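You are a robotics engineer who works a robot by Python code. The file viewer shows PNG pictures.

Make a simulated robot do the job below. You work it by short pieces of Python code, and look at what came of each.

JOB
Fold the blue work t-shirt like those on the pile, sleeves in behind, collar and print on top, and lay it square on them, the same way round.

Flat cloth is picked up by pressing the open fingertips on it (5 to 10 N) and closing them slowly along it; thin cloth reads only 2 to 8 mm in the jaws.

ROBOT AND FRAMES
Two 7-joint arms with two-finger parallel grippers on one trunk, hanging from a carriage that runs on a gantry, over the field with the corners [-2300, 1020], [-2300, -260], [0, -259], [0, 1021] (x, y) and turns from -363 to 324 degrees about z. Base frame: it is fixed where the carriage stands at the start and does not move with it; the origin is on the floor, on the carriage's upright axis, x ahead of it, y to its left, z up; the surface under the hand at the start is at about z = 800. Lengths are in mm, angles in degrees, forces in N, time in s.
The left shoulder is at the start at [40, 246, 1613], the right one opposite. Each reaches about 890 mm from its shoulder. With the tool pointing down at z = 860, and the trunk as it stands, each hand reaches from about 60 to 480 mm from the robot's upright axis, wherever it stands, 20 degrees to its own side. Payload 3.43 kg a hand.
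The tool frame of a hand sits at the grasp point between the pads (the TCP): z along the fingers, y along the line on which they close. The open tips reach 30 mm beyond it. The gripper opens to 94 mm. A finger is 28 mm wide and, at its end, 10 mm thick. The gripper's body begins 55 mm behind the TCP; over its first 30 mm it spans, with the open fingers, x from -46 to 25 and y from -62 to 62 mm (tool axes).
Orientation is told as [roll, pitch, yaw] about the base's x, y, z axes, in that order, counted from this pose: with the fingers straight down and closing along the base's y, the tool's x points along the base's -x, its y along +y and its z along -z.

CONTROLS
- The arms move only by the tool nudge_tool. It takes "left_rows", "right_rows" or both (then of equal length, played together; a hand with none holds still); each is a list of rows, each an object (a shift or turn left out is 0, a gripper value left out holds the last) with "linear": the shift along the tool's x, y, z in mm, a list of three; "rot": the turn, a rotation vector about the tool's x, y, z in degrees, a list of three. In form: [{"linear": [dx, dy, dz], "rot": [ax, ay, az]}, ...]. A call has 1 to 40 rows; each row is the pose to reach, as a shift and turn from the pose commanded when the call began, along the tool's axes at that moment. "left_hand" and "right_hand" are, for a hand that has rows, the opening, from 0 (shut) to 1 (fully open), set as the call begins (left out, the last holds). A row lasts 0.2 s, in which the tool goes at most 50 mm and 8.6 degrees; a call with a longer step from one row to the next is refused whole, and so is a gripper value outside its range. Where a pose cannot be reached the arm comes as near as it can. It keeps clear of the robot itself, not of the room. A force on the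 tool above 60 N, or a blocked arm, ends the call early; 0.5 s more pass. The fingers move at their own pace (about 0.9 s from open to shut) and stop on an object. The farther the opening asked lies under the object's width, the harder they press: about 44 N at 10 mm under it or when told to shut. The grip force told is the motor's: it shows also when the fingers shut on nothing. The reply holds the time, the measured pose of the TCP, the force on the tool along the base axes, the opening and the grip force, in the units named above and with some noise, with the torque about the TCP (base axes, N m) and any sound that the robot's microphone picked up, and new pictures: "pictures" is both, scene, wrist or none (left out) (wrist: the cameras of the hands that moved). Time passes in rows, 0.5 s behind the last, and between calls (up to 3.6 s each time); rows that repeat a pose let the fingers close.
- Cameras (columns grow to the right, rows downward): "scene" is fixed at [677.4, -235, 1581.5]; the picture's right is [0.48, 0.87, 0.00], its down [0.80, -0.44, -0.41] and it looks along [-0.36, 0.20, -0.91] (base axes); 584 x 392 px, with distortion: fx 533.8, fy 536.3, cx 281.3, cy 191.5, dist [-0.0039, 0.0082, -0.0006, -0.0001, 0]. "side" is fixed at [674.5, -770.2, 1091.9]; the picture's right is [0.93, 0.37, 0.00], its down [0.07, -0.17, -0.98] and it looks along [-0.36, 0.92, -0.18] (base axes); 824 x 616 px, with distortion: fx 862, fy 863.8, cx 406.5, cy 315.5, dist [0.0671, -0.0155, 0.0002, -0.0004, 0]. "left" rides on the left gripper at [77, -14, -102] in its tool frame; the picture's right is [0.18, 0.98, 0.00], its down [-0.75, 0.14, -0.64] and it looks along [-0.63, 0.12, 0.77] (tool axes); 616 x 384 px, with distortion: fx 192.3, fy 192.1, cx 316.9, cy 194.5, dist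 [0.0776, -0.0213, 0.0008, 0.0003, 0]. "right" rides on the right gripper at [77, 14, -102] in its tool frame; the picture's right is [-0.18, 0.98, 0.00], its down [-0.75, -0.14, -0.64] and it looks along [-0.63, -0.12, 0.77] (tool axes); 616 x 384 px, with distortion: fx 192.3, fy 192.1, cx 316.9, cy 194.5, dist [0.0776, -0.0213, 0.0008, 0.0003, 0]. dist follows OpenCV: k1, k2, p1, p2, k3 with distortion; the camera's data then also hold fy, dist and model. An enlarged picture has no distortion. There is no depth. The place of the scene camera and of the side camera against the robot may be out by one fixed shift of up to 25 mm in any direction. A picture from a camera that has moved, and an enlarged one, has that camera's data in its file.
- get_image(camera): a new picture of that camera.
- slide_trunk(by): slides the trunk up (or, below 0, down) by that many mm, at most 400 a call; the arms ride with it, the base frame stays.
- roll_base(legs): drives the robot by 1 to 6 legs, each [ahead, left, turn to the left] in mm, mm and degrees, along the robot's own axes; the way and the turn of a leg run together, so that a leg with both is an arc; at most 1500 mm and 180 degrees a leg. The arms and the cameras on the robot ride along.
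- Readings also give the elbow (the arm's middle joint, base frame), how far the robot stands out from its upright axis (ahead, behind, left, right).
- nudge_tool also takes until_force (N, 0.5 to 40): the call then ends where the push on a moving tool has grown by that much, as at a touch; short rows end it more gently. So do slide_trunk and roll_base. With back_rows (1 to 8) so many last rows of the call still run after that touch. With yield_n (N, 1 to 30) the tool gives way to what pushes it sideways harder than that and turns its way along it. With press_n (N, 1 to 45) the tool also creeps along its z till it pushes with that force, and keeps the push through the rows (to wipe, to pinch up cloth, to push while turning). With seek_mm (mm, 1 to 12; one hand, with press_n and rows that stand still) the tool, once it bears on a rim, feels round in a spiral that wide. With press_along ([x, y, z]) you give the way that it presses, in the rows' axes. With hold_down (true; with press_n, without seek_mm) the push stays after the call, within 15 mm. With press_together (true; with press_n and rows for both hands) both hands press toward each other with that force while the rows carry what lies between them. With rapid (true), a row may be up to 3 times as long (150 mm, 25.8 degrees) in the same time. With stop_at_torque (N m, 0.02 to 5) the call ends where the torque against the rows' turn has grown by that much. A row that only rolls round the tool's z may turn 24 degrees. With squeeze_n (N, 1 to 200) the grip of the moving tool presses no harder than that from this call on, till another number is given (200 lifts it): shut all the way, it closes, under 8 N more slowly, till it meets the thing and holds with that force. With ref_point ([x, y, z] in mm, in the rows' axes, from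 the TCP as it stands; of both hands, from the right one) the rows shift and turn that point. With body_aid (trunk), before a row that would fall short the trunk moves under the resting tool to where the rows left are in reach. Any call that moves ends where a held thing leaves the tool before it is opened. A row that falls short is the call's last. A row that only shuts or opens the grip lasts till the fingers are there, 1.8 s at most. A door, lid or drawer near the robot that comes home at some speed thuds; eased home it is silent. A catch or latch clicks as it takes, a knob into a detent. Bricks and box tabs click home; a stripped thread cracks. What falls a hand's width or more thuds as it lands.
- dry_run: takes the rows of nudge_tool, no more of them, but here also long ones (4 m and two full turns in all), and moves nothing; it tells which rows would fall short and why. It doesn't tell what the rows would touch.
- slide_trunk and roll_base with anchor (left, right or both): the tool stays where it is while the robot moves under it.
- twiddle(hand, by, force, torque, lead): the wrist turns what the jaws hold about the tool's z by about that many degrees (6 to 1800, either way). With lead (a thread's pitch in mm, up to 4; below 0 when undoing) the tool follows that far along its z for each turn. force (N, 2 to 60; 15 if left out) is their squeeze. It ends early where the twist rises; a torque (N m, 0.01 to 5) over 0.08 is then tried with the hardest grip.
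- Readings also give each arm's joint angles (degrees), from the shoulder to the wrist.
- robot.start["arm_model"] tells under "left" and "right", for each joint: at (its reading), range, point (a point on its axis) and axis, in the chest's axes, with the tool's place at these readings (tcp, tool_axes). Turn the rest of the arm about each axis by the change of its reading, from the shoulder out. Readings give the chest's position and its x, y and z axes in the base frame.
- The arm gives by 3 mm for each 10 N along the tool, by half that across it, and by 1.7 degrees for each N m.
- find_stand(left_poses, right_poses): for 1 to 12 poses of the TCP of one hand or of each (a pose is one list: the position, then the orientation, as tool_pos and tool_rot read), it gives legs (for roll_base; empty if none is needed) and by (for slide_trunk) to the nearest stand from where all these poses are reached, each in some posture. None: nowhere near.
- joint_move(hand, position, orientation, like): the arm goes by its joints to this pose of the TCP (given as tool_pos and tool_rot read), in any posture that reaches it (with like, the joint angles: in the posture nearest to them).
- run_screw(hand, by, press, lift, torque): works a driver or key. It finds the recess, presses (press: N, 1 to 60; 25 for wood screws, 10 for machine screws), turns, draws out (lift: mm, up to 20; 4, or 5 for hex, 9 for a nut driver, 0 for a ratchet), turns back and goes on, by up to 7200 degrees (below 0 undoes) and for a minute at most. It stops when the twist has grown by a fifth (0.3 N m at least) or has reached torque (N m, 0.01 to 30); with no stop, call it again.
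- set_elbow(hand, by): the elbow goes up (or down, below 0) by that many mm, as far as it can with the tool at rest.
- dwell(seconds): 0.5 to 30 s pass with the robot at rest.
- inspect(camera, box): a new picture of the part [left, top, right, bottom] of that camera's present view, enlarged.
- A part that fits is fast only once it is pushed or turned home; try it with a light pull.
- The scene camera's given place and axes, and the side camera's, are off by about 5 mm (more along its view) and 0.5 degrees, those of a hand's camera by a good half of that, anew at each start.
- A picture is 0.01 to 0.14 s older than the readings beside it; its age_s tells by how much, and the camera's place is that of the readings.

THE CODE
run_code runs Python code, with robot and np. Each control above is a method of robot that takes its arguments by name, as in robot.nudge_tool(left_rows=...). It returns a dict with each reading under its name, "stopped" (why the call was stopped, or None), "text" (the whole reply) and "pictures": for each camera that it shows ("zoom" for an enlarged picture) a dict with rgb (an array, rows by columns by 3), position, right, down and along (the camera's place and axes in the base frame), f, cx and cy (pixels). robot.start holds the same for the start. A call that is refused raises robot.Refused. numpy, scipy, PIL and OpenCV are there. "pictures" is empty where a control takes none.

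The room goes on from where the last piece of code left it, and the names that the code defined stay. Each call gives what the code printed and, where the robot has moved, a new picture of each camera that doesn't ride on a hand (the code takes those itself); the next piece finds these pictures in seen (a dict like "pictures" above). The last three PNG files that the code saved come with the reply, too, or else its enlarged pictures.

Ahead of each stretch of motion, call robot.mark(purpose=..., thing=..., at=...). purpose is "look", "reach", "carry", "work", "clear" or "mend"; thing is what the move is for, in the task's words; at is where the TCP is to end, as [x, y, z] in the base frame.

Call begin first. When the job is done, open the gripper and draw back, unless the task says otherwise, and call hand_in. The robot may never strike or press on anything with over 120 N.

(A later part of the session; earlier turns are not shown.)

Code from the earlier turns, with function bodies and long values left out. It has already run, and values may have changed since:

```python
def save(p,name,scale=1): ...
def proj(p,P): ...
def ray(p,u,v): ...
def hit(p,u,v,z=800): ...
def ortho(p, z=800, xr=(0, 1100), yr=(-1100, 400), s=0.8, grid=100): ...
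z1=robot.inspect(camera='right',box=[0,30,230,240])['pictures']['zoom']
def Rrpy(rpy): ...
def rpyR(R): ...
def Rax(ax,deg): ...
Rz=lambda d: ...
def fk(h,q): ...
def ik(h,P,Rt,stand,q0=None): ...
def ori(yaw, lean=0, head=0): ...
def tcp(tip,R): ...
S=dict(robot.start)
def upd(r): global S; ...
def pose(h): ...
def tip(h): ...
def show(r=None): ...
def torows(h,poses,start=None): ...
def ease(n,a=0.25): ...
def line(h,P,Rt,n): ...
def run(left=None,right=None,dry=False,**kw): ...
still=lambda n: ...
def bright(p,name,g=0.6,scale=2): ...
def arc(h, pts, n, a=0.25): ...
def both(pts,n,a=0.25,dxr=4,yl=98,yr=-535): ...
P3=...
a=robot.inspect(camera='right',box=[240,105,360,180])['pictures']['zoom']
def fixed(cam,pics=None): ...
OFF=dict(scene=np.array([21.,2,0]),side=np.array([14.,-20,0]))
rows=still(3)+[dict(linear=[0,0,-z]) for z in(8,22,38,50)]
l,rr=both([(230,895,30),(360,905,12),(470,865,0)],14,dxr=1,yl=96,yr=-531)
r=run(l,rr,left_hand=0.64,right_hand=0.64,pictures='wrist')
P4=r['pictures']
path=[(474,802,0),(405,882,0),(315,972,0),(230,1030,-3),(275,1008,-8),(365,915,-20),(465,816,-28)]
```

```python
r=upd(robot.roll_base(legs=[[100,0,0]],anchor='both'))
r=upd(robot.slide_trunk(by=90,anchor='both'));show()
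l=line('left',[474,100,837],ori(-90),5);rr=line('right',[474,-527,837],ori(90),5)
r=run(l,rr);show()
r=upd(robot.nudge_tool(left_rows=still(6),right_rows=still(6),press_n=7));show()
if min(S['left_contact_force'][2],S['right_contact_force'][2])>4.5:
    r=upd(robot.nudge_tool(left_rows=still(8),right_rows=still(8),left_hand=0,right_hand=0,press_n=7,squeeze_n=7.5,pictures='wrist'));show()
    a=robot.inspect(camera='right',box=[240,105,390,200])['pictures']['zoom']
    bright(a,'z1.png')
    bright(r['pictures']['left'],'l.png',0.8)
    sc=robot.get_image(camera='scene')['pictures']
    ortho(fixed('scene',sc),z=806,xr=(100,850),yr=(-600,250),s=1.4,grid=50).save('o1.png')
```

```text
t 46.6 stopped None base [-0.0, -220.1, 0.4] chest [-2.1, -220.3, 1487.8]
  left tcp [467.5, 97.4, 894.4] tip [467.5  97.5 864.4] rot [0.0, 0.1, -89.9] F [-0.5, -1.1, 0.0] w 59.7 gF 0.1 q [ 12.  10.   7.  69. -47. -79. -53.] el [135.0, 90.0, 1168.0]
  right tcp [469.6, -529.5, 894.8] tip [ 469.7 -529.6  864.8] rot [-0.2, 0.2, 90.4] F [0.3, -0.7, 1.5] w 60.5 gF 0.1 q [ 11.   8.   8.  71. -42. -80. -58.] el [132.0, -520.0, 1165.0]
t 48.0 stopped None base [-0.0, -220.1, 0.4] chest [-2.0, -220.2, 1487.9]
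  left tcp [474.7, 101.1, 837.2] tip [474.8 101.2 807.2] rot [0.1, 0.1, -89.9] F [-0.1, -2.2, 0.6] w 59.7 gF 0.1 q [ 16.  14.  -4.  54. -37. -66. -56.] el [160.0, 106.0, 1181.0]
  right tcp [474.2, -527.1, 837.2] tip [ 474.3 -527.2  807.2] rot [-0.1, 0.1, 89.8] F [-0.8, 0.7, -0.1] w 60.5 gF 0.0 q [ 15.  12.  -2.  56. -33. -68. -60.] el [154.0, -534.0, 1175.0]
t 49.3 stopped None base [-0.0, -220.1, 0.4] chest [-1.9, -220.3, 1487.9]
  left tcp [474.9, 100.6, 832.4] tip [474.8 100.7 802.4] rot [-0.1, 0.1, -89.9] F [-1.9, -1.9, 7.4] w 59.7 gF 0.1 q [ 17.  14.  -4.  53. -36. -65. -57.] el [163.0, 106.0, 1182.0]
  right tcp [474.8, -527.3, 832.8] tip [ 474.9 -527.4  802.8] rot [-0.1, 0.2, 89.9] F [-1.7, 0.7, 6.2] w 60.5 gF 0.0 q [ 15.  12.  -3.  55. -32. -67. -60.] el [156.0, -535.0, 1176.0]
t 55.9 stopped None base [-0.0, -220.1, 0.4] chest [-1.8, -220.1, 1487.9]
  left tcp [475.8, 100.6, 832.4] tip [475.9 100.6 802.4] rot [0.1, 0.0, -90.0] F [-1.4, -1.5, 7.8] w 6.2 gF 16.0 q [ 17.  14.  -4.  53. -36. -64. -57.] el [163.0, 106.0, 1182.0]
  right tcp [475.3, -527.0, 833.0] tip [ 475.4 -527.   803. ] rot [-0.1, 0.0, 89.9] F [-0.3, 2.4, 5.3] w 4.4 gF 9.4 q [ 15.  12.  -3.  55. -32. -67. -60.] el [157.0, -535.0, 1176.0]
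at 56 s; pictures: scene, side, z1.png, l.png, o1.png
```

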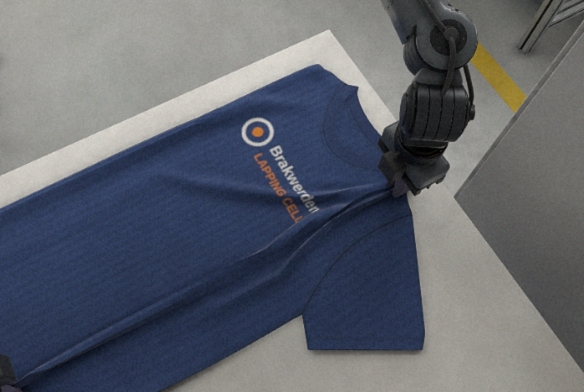

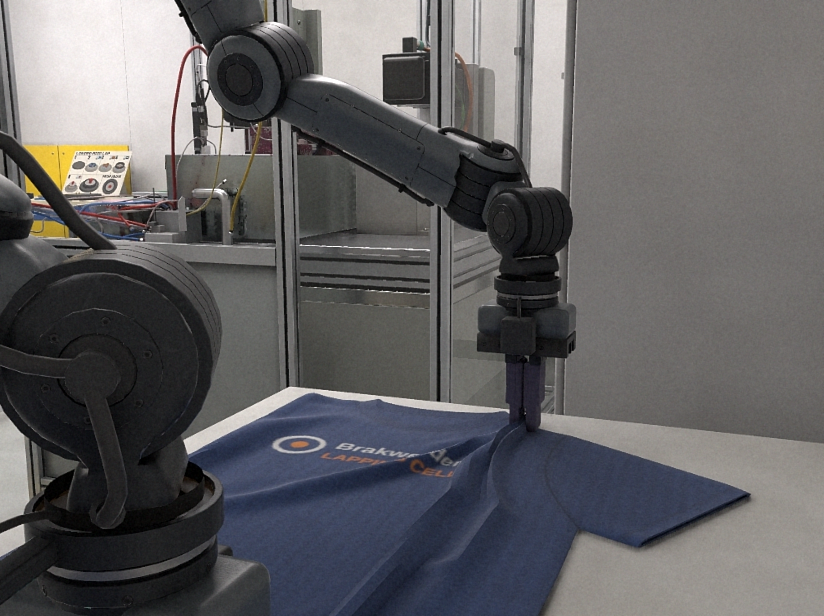

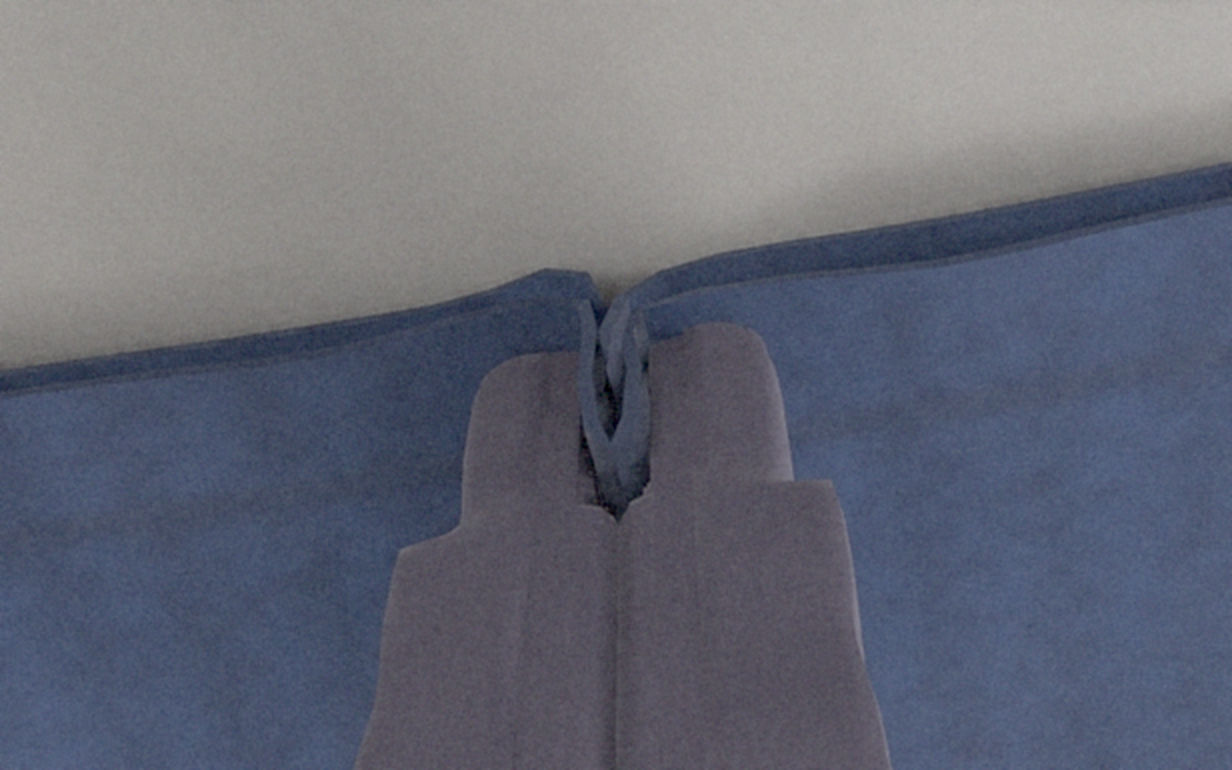

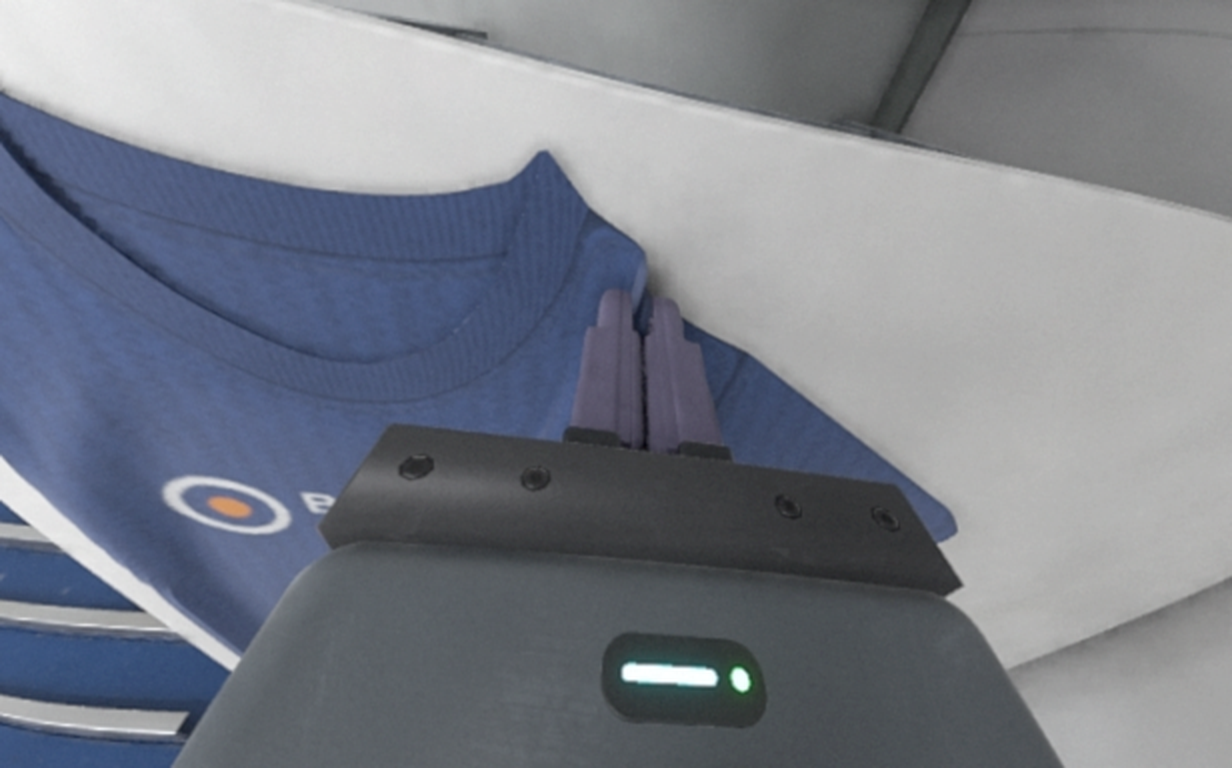

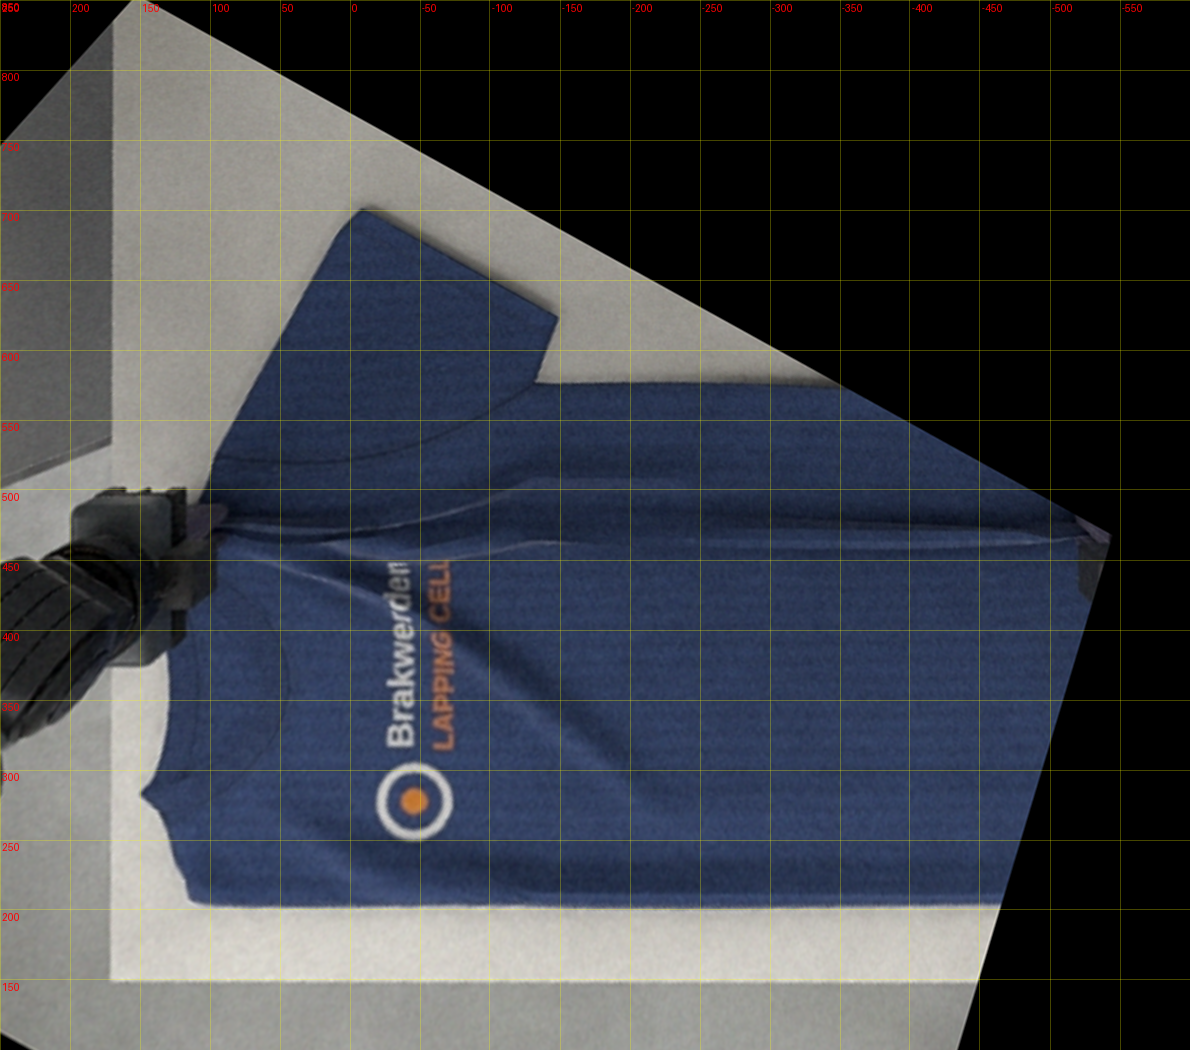

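```python
robot.mark(purpose='work',thing='blue t-shirt: fold the far side and sleeve in behind',at=[470,100,843])
l,rr=both([(445,845,0),(400,892,0),(315,977,0),(228,1036,0)],17,dxr=0,yl=103,yr=-530)
d=run(l,rr,dry=True)
if 'every row' in d['text']:
    r=upd(robot.nudge_tool(left_rows=still(2),right_rows=still(2),left_hand=0,right_hand=0,squeeze_n=35))
    r=run(l,rr,pictures='wrist');show()
    P5=r['pictures']
    bright(P5['left'],'l.png',0.8);bright(P5['right'],'r.png',0.7)
```

```text
every row is in reach
t 64.9 stopped None base [-0.0, -220.1, 0.4] chest [-2.1, -220.2, 1489.8]
  left tcp [227.1, 102.3, 1063.5] tip [ 227.   102.4 1033.5] rot [-0.2, 0.2, -89.9] F [1.9, -2.2, -1.8] w 5.5 gF 39.2 q [ 44.  77. -80. 136. -71. -31.  52.] el [113.0, 350.0, 1418.0]
  right tcp [227.1, -530.4, 1064.7] tip [ 227.  -530.3 1034.7] rot [0.2, -0.2, 89.8] F [0.5, 1.3, 0.2] w 3.6 gF 44.1 q [ 54.  76. -91. 136. -70. -32.  55.] el [131.0, -787.0, 1422.0]
at 65 s; pictures: scene, side, l.png, r.png
```

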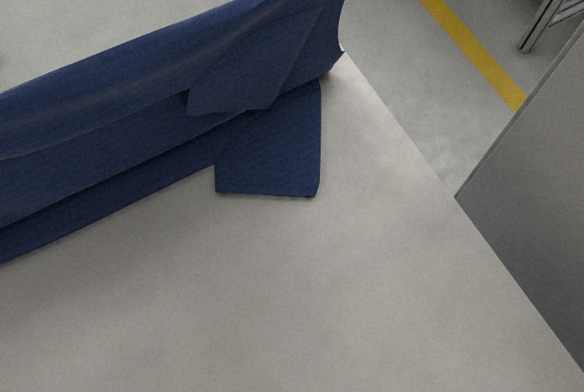

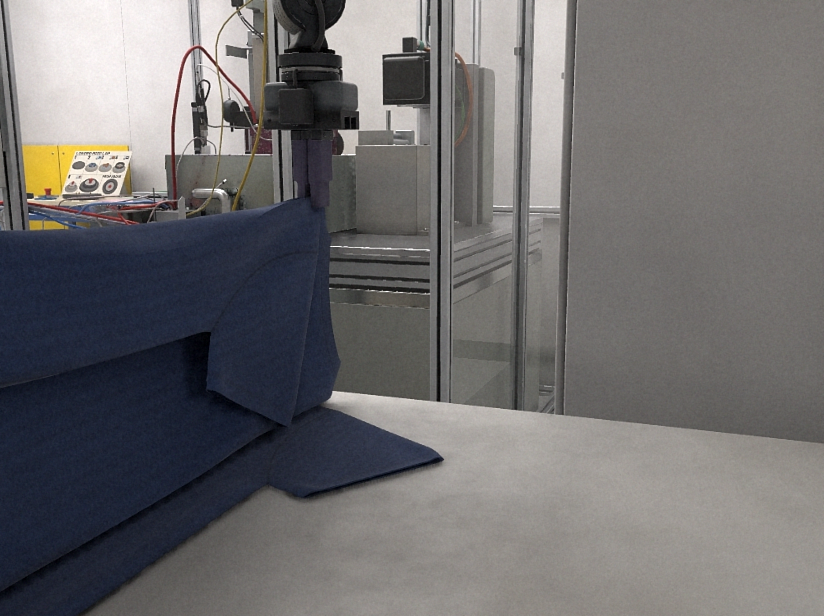

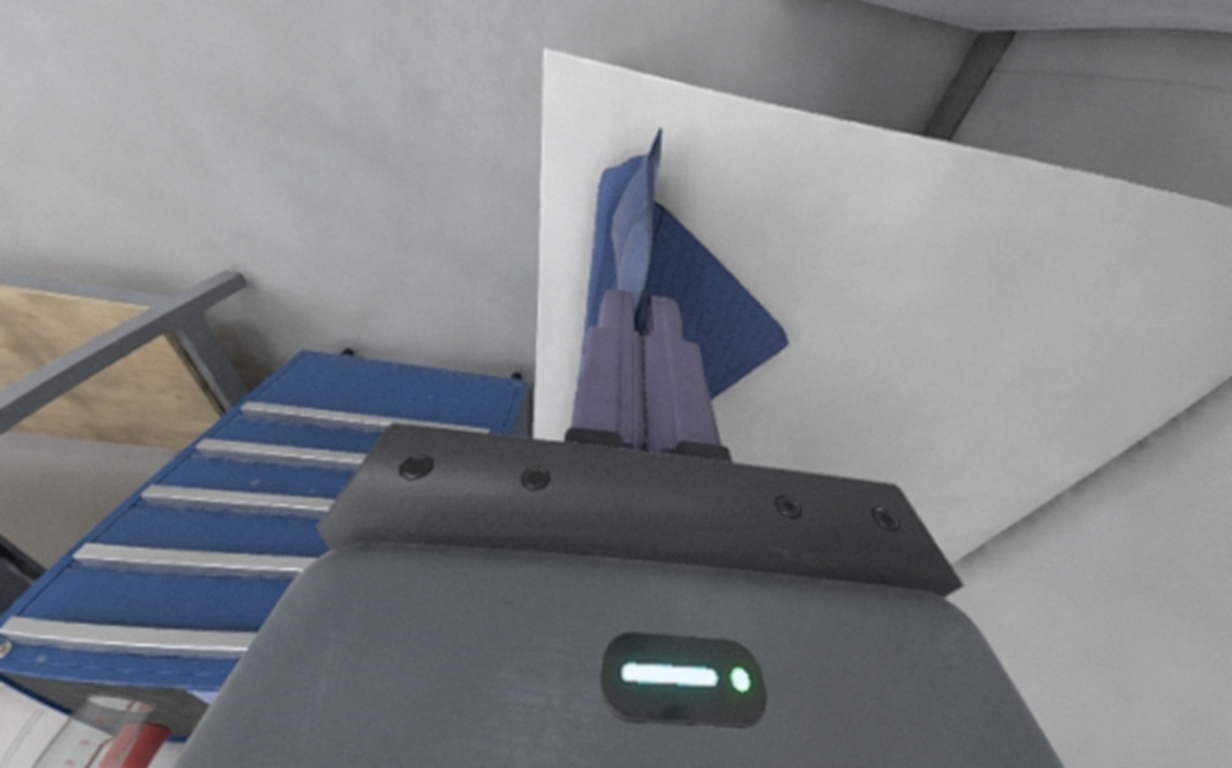

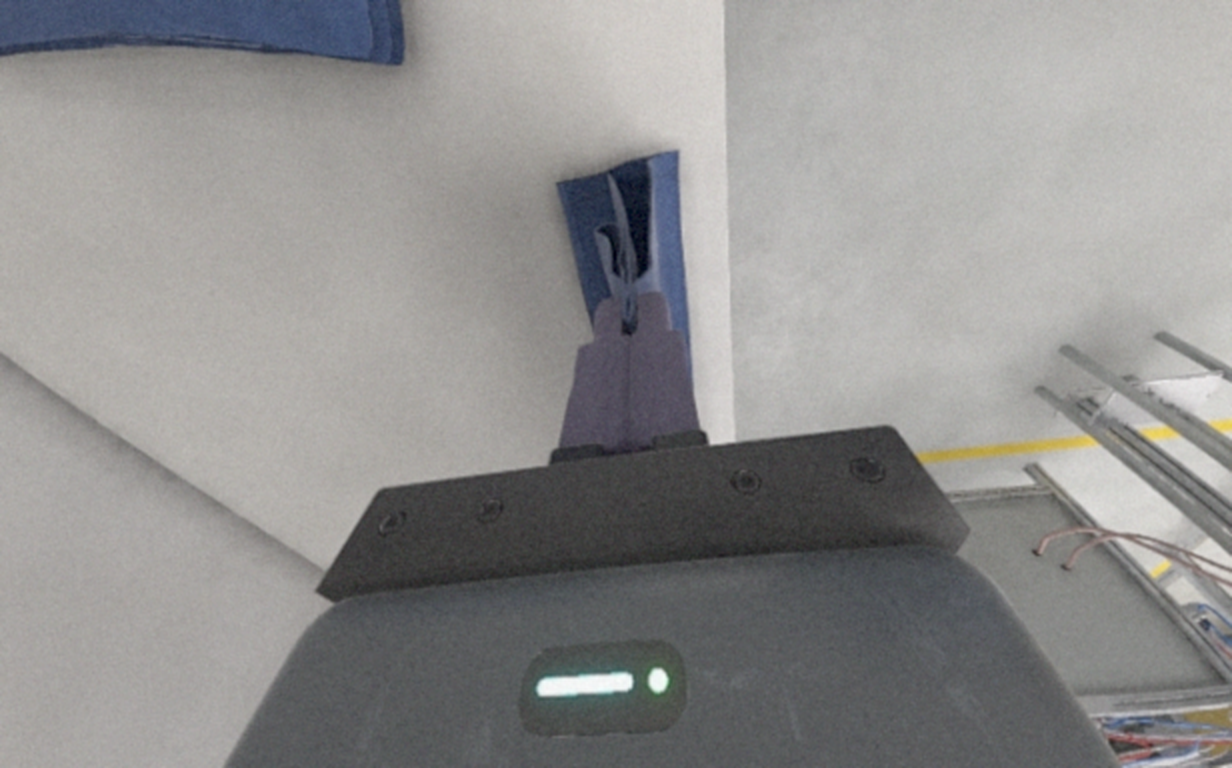

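```python
def tri(obs):
    A=np.zeros((3,3));b=np.zeros(3)
    for p,u,v in obs:
        d=ray(p,u,v);M=np.eye(3)-np.outer(d,d);A+=M;b+=M@np.asarray(p['position'])
    return np.linalg.solve(A,b)
print('near sleeve tip',hit(P5['left'],788/2,342/2,804),'fold',hit(P5['left'],602/2,172/2,808))
print('flap corner',hit(P5['right'],556/2,183/2,803),'fold',hit(P5['right'],679/2,151/2,805))
print('scene: tip',hit(fixed('scene'),318,197,804),'armpit',hit(fixed('scene'),215,165,804),'edge',hit(fixed('scene'),0,263,804))
print('far sleeve tip',tri([(fixed('scene'),269,109),(fixed('side'),291,427)]),'near tip',tri([(fixed('scene'),318,197),(fixed('side'),443,459)]))
print('pile near-left',hit(P5['right'],403/2,64/2,805),hit(P5['right'],372/2,60/2,830))
l,rr=both([(262,1016,-3),(300,990,-8),(345,942,-14),(395,888,-19),(435,842,-22),(462,818,-24)],20,dxr=0,yl=103,yr=-530)
d=run(l,rr,dry=True)
```

```text
near sleeve tip [421.7 -17.3 804. ] fold [199.9 108.6 808. ]
flap corner [ 290.6 -541.   803. ] fold [ 187.1 -544.5  805. ]
scene: tip [429.  -17.1 804. ] armpit [ 298.6 -135.4  804. ] edge [ 290.  -491.5  804. ]
far sleeve tip [248.3  -8.7 808.3] near tip [424.3 -15.7 797.7]
pile near-left [ 370.5 -629.   805. ] [ 377.8 -632.5  830. ]
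left hand would fall short: row 18, 19, 20 (row 18: joint 3 at its end (1 is at the shoulder); short by 13.0 mm and 1.0 degrees; another posture of the arm reaches the last pose; with body_aid the robot looks for a place from which the rows are in reach)
right hand would fall short: row 18, 19, 20 (row 18: joint 3 at its end (1 is at the shoulder); short by 12.0 mm and 1.0 degrees; another posture of the arm reaches the last pose; with body_aid the robot looks for a place from which the rows are in reach)
at 66 s; pictures: scene, side
```

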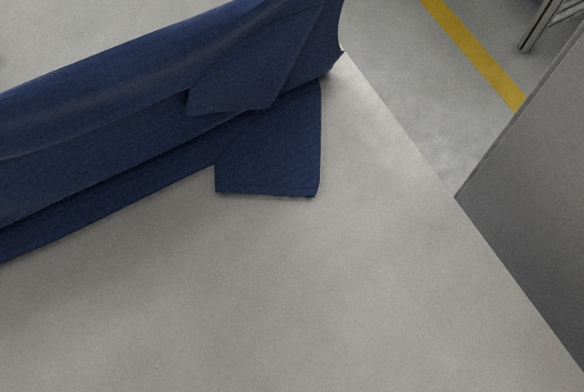

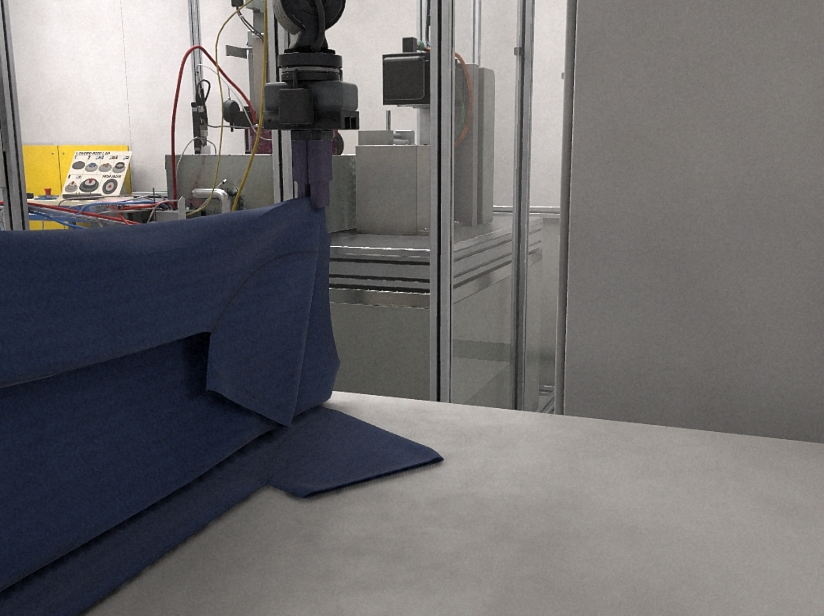

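```python
l,rr=both([(262,1022,-3),(300,997,-8),(335,960,-12),(360,928,-15)],12,dxr=0,yl=103,yr=-530)
d=run(l,rr,dry=True)
if 'every row' in d['text']:
    r=run(l,rr,pictures='wrist');show()
    P5=r['pictures']
    bright(P5['left'],'l.png',0.8);bright(P5['right'],'r.png',0.7)
    for le in(-28,-24,-20,-15):
        l,rr=both([(395,888,(le-15)/2),(430,845,le),(452,817,le)],11,dxr=0,yl=103,yr=-530)
        print(le);d=run(l,rr,dry=True)
```

```text
every row is in reach
t 68.7 stopped None base [-0.0, -220.1, 0.4] chest [-2.1, -220.3, 1488.5]
  left tcp [367.6, 102.6, 957.0] tip [359.8 102.7 928. ] rot [-15.0, 0.1, -90.0] F [-0.6, -1.2, 1.5] w 5.3 gF 38.6 q [ 55.  48. -89.  85. -75. -12.  35.] el [241.0, 260.0, 1348.0]
  right tcp [368.1, -530.1, 956.5] tip [ 360.4 -530.2  927.5] rot [14.8, 0.1, 90.1] F [-0.4, -0.7, -0.8] w 3.6 gF 43.9 q [ 57.  48. -92.  86. -74. -11.  38.] el [249.0, -695.0, 1351.0]
-28
left hand would fall short: row 8, 9, 10, 11 (row 8: joint 3 at its end (1 is at the shoulder); short by 10.0 mm and 1.0 degrees; the last pose is in reach with the trunk moved by -100.0 mm; with body_aid the robot looks for a place from which the rows are in reach)
right hand would fall short: row 8, 9, 10, 11 (row 8: joint 3 at its end (1 is at the shoulder); short by 10.0 mm and 1.0 degrees; the last pose is in reach with the trunk moved by -100.0 mm; with body_aid the robot looks for a place from which the rows are in reach)
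-24
left hand would fall short: row 9, 10, 11 (row 9: joint 3 at its end (1 is at the shoulder); short by 8.0 mm and 0.0 degrees; another posture of the arm reaches the last pose; with body_aid the robot looks for a place from which the rows are in reach)
right hand would fall short: row 9, 10, 11 (row 9: joint 3 at its end (1 is at the shoulder); short by 7.0 mm and 0.0 degrees; another posture of the arm reaches the last pose; with body_aid the robot looks for a place from which the rows are in reach)
-20
every row is in reach
-15
every row is in reach
at 70 s; pictures: scene, side, l.png, r.png
```

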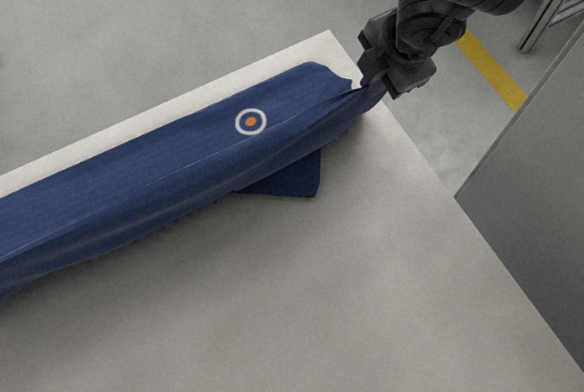

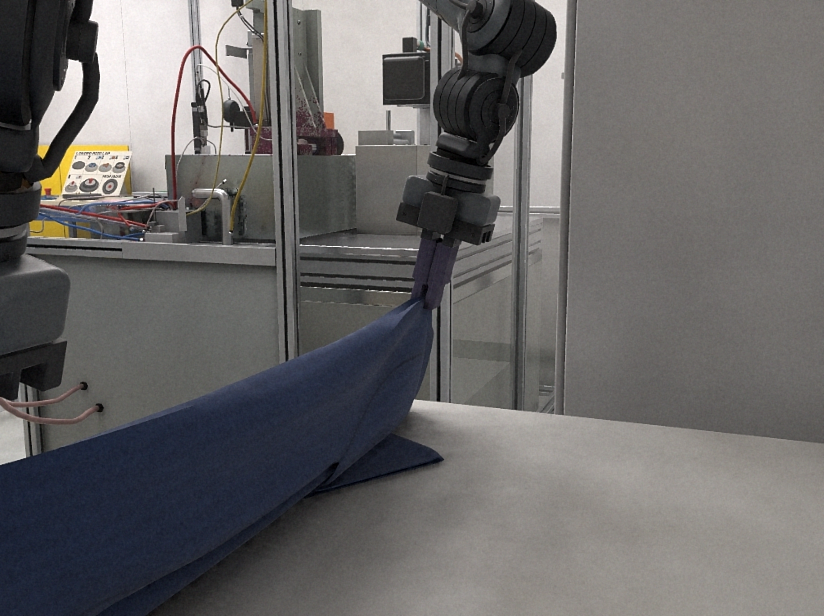

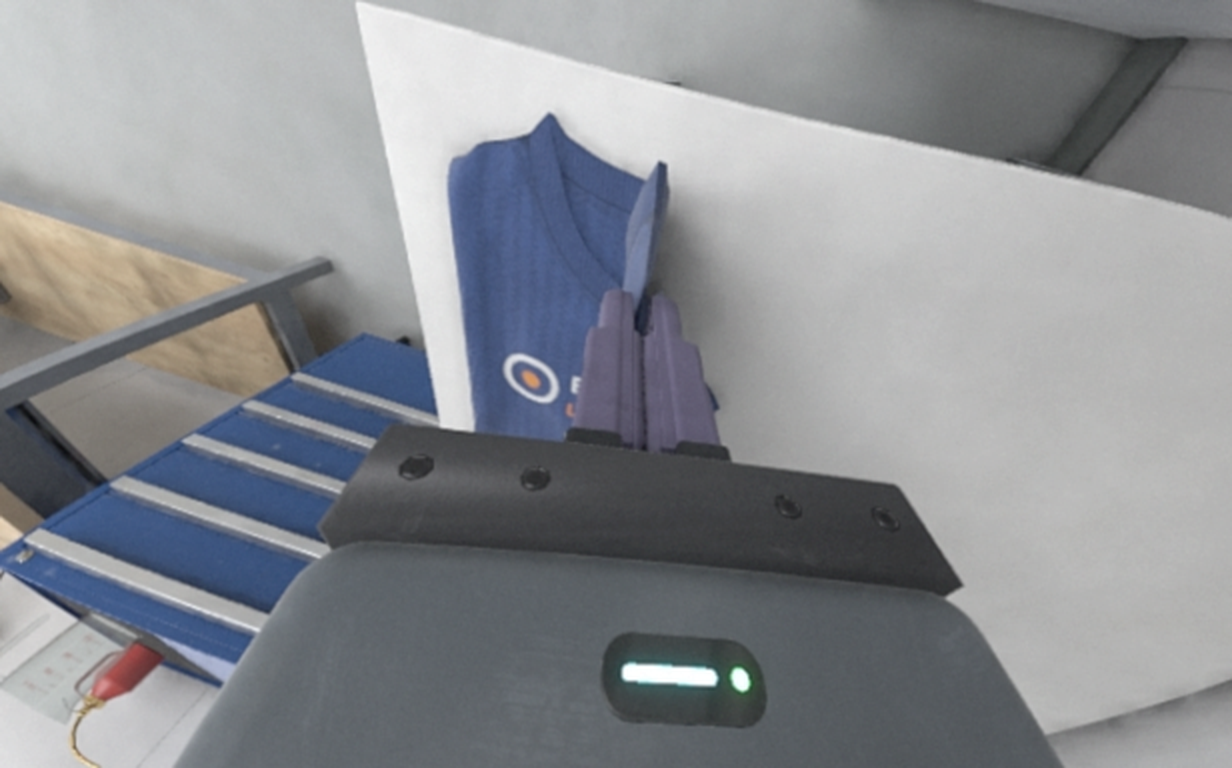

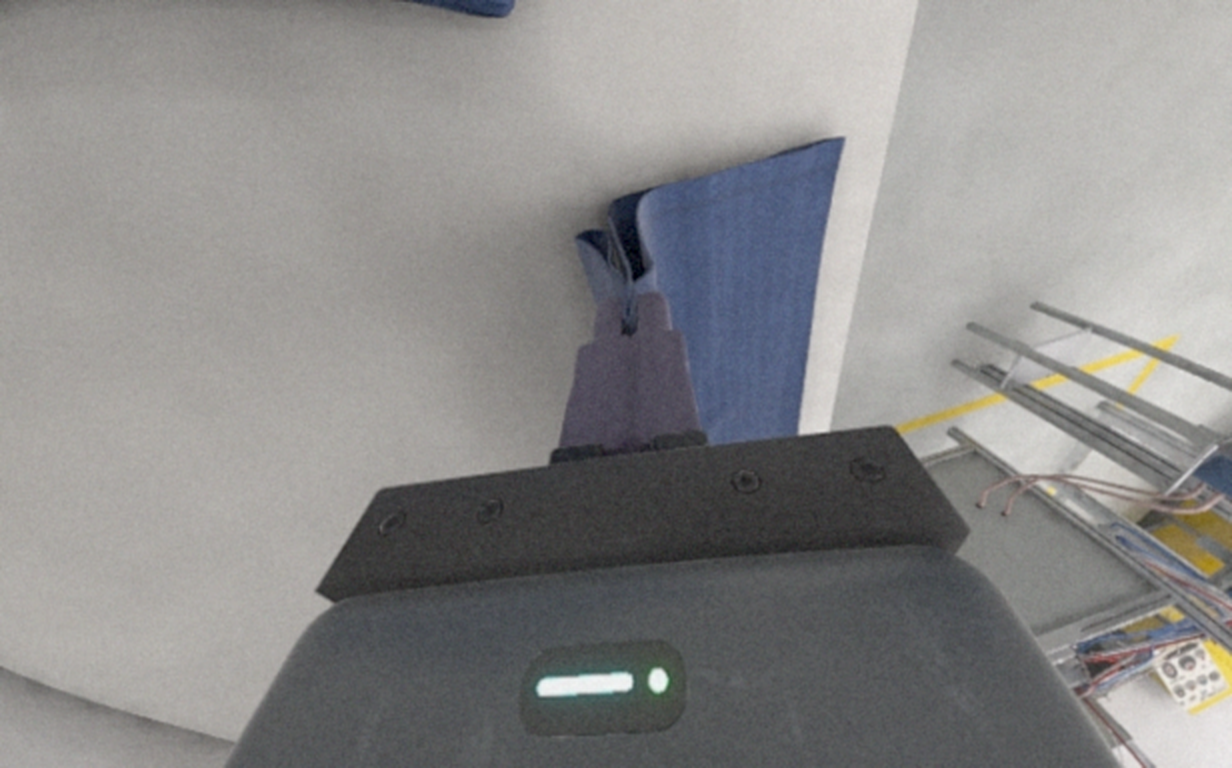

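```python
def hity(p,u,v,y):
    d=ray(p,u,v);o=np.asarray(p['position']);return o+d*(y-o[1])/d[1]
for y in(-540,-545,-550): print(hity(P5['right'],577/2,236/2,y))
a=robot.inspect(camera='right',box=[260,80,380,170])['pictures']['zoom'];bright(a,'z1.png')
a=robot.inspect(camera='side',box=[0,380,460,616])['pictures']['zoom'];bright(a,'z2.png',0.6,1.5)
```

```text
[ 367.3 -540.   831.6]
[ 368.2 -545.   848.5]
[ 369.2 -550.   865.4]
at 70 s; pictures: z1.png, z2.png
```

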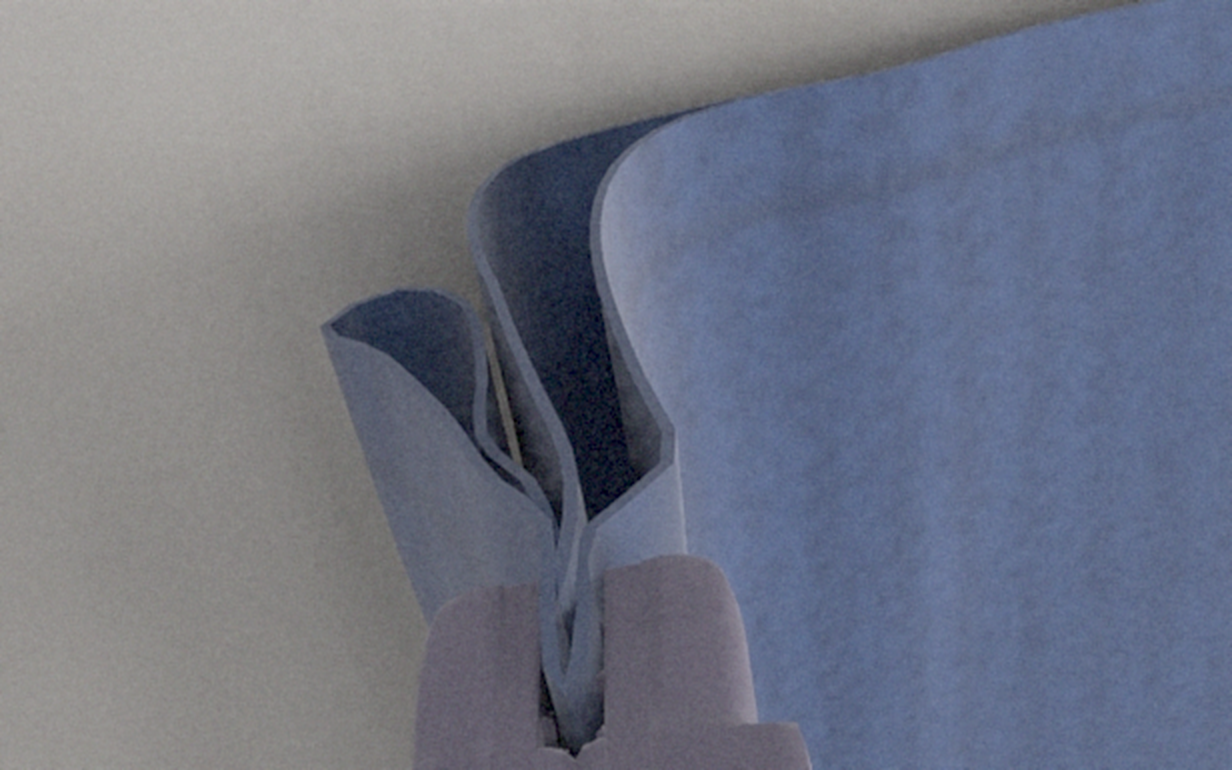

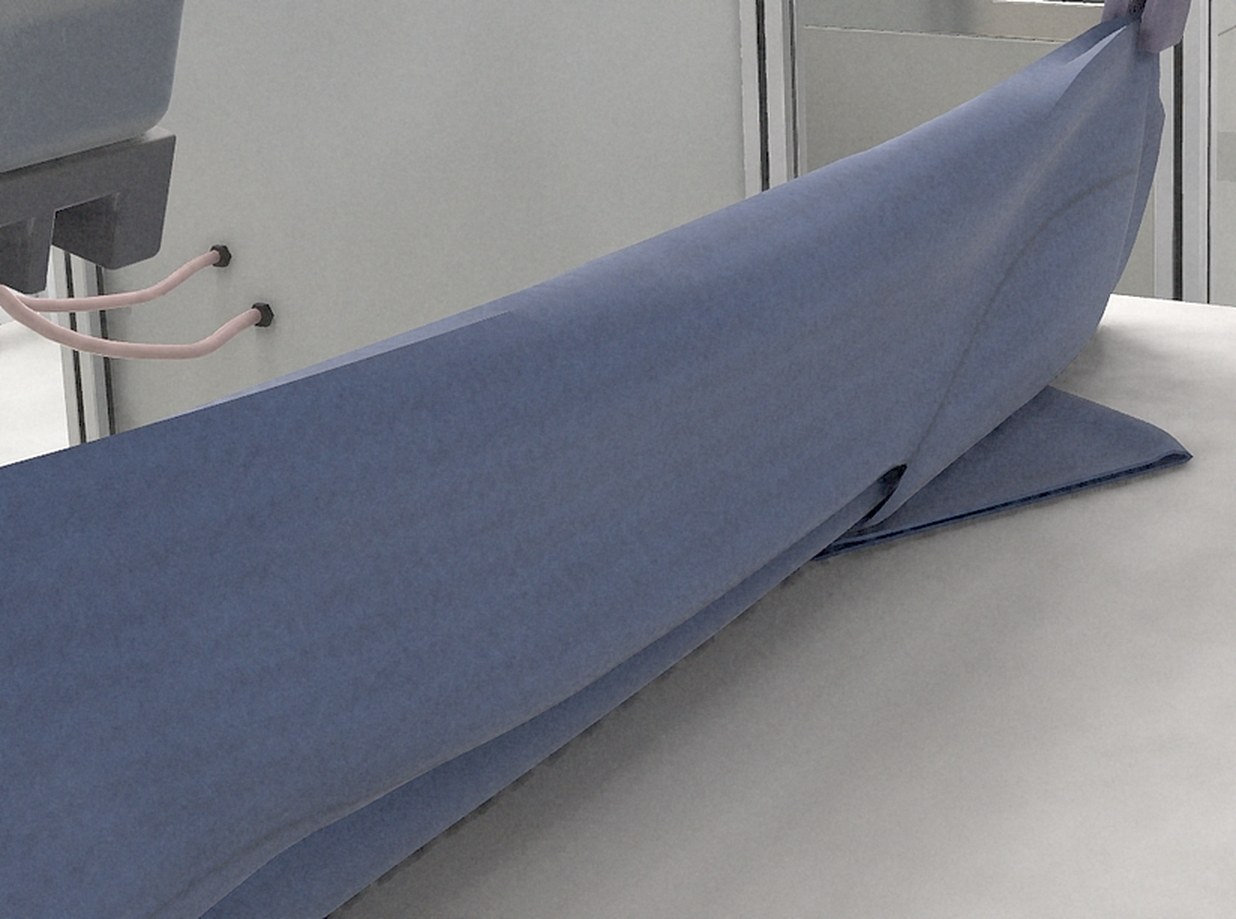

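```python
l,rr=both([(364,896,-19),(376,876,-20),(405,853,-20),(435,831,-20),(454,817,-20)],14,dxr=0,yl=103,yr=-530)
d=run(l,rr,dry=True)
if 'every row' in d['text']:
    r=run(l,rr,pictures='wrist');show()
    P6=r['pictures']
    a=robot.inspect(camera='right',box=[240,80,440,200])['pictures']['zoom'];bright(a,'z1.png')
    bright(P6['left'],'l.png',0.8)
    sc=robot.get_image(camera='scene')['pictures']
    ortho(fixed('scene',sc),z=810,xr=(100,650),yr=(-600,250),s=1.4,grid=50).save('o1.png')
```

```text
every row is in reach
t 73.1 stopped None base [-0.0, -220.1, 0.4] chest [-2.1, -220.2, 1489.2]
  left tcp [463.2, 101.0, 846.5] tip [453.1 100.7 818.3] rot [-19.7, -0.6, -89.8] F [-0.7, -0.9, 0.8] w 5.2 gF 38.8 q [  55.    6. -147.   14.  -48.   48.   35.] el [300.0, 46.0, 1274.0]
  right tcp [463.6, -529.2, 845.6] tip [ 453.3 -529.2  817.4] rot [20.0, 0.1, 90.0] F [0.1, -0.2, 0.5] w 3.6 gF 44.1 q [  58.    7. -147.   21.  -46.   45.   39.] el [311.0, -491.0, 1287.0]
at 73 s; pictures: scene, side, z1.png, l.png, o1.png
```

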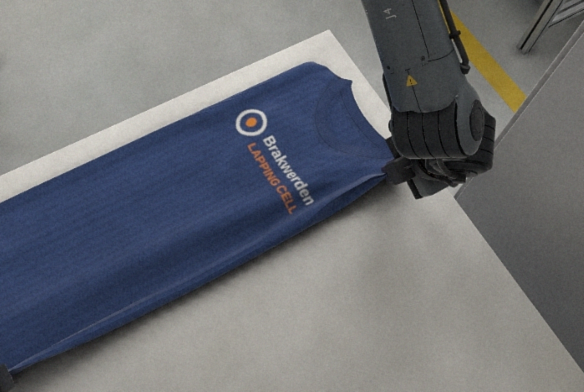

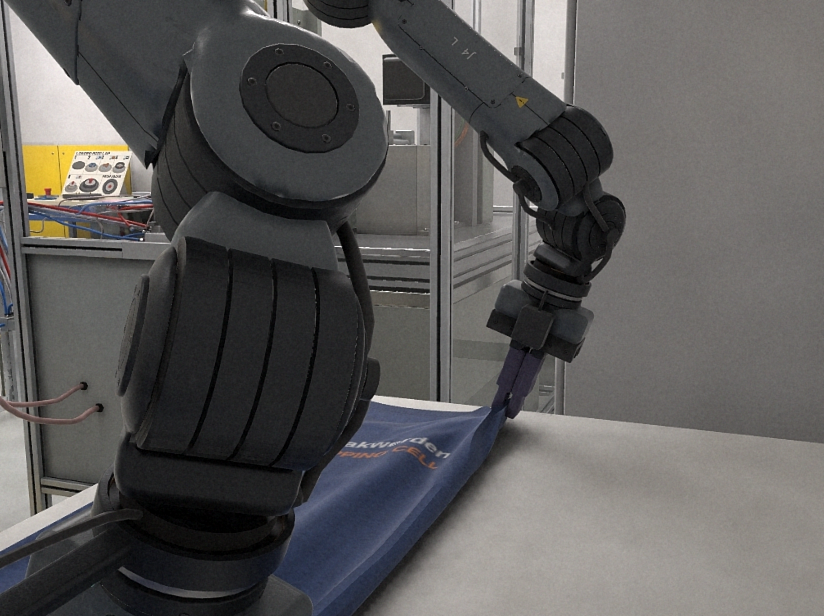

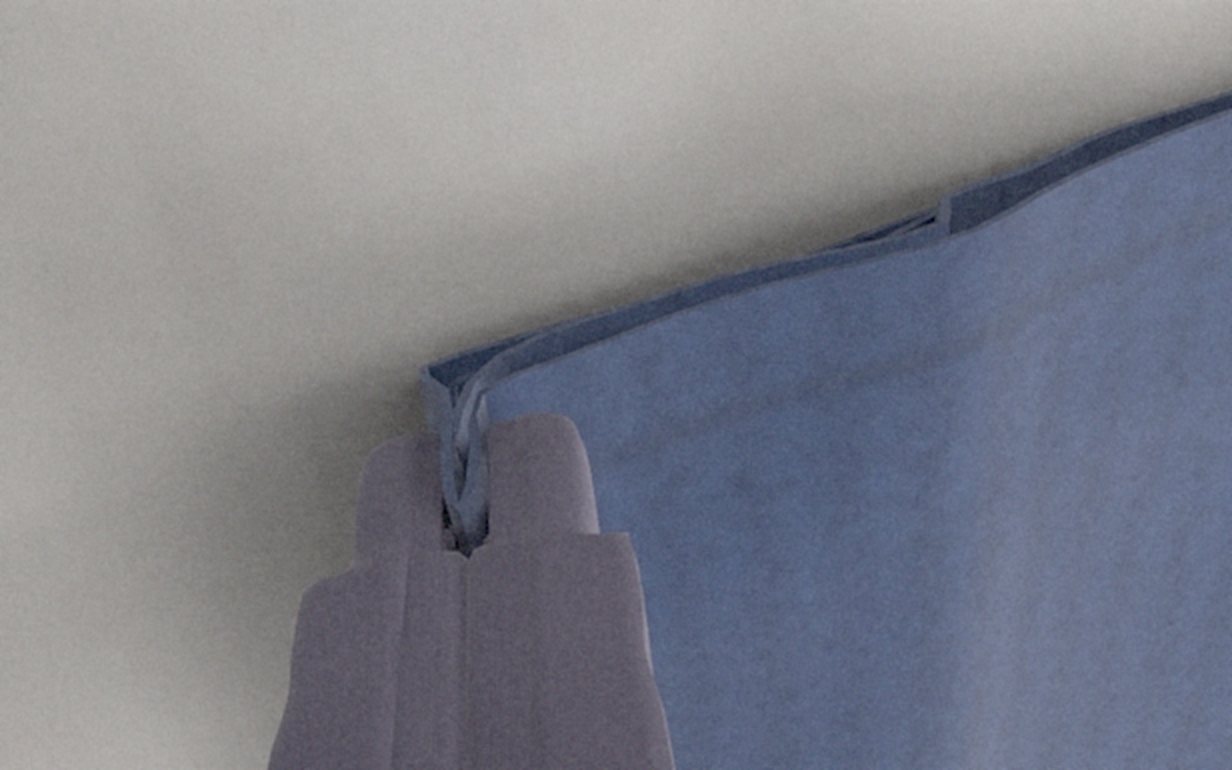

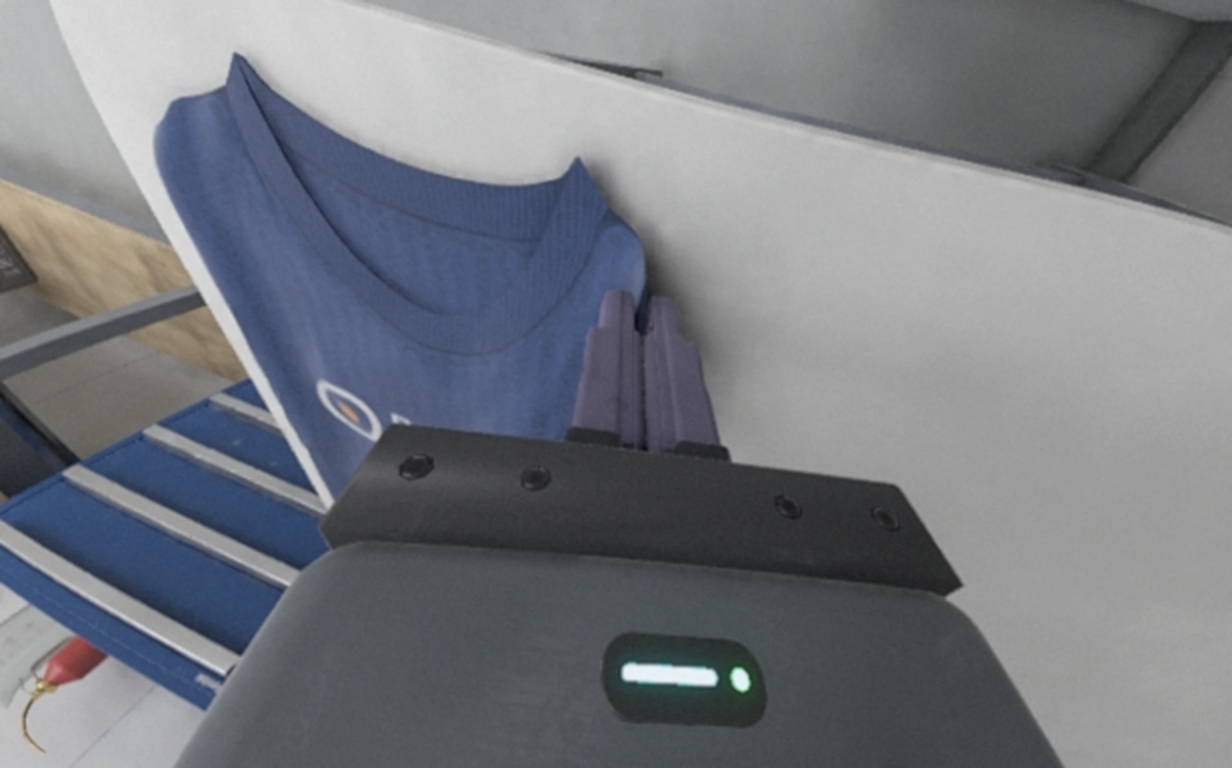

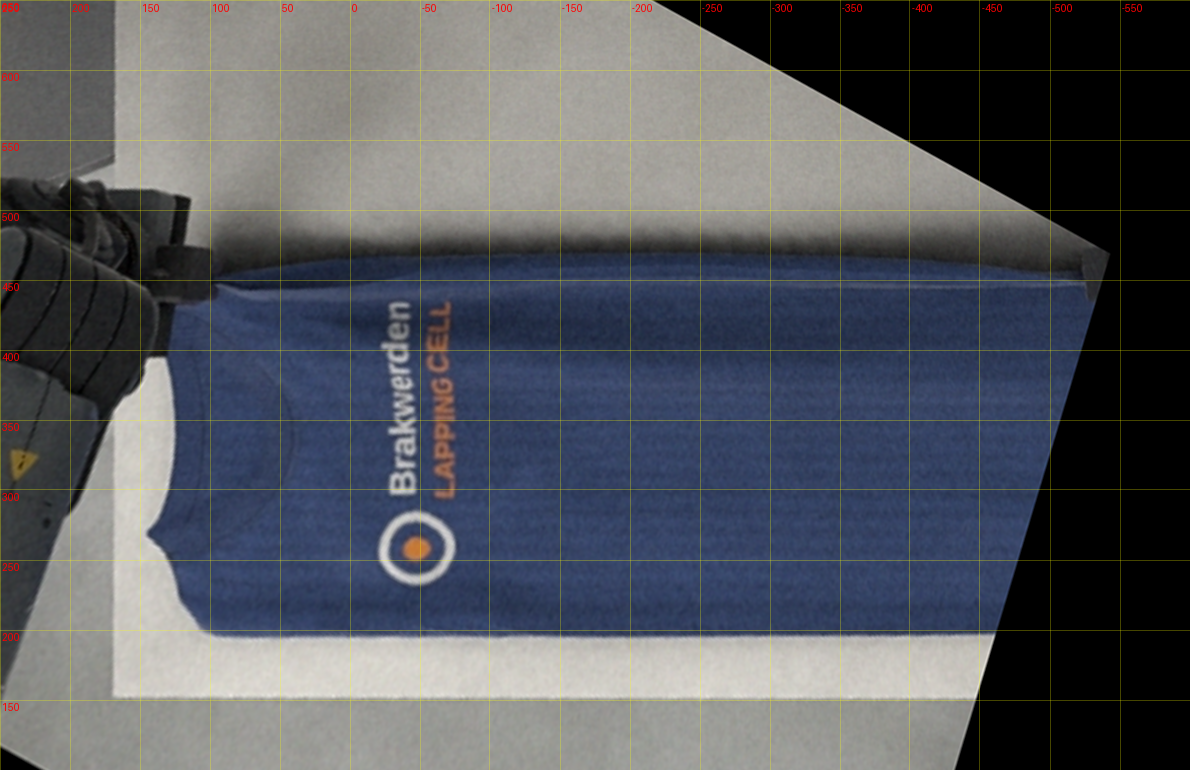

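```python
robot.mark(purpose='clear',thing='blue t-shirt, far fold',at=[480,101,895])
rows=still(3)+[dict(linear=[0,0,-z]) for z in(8,22,38,50)]
print(robot.dry_run(left_rows=rows,right_rows=rows)['text'])
r=upd(robot.nudge_tool(left_rows=rows,right_rows=rows,left_hand=0.24,right_hand=0.24,squeeze_n=200,pictures='wrist'));show()
P7=r['pictures']
sc=robot.get_image(camera='scene')['pictures']
ortho(fixed('scene',sc),z=810,xr=(100,650),yr=(-600,250),s=1.4,grid=50).save('o1.png')
ortho(P7['left'],z=808,xr=(100,650),yr=(-100,250),s=1.6,grid=50).save('o2.png')
ortho(P7['right'],z=808,xr=(100,650),yr=(-700,-350),s=1.6,grid=50).save('o3.png')
print('A top',tri([(z1,345,88),(P3['right'],258/2,66/2)]),'A bottom',tri([(z1,376,80),(P3['right'],365/2,65/2)]))
for bx,cz in[(0,1230),(0,1300),(0,1400),(-80,1230)]:
    for h,x,yaw,q0 in(('left',222,0,[10,20,-50,100,0,-90,30]),('right',450,180,[20,20,-40,90,0,-90,-140])):
        q,e,a_,el=ik(h,[x,-211,838],ori(yaw),(bx,-220,0,cz),q0);print(bx,cz,h,q.round(),round(e),round(a_),el.round())
```

```text
every row is in reach
t 75.5 stopped None base [-0.0, -220.1, 0.4] chest [-2.1, -220.4, 1489.2]
  left tcp [482.0, 102.9, 893.0] tip [471.8 102.7 864.8] rot [-19.9, -0.4, -90.1] F [-0.9, -0.4, -0.8] w 22.2 gF 0.1 q [  62.    9. -134.   19.  -62.   38.   23.] el [324.0, 60.0, 1309.0]
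  right tcp [482.0, -529.8, 892.7] tip [ 471.7 -529.9  864.5] rot [20.0, 0.2, 90.0] F [1.3, 1.5, -1.0] w 22.6 gF 0.0 q [  65.   12. -136.   29.  -58.   36.   31.] el [334.0, -513.0, 1326.0]
A top [ 374.  -633.6  849.1] A bottom [ 374.7 -629.1  809. ]
0 1230 left [  -8.   11.  -52.  129.    0. -113.   52.] 9 2 [ 10.  66. 893.]
0 1230 right [  16.   -9.  -32.   94.    4. -113. -150.] 0 0 [ 159. -398.  919.]
0 1300 left [  -6.   14.  -57.  120.   11. -105.   47.] 0 0 [ 24.  84. 965.]
0 1300 right [  14.   -8.  -31.   86.    0. -102. -148.] 0 0 [ 145. -401.  983.]
0 1400 left [ -9.  13. -54. 105.  11. -89.  44.] 0 0 [   5.   75. 1065.]
0 1400 right [  14.   -8.  -30.   70.   -5.  -86. -144.] 0 0 [ 147. -403. 1084.]
-80 1230 left [  -3.    3.  -42.  120.    0. -113.   42.] 11 2 [-35.  22. 890.]
-80 1230 right [  27.  -13.  -24.   77.    0. -107. -153.] 0 0 [ 135. -375.  953.]
at 75 s; pictures: scene, side, o1.png, o2.png, o3.png
```

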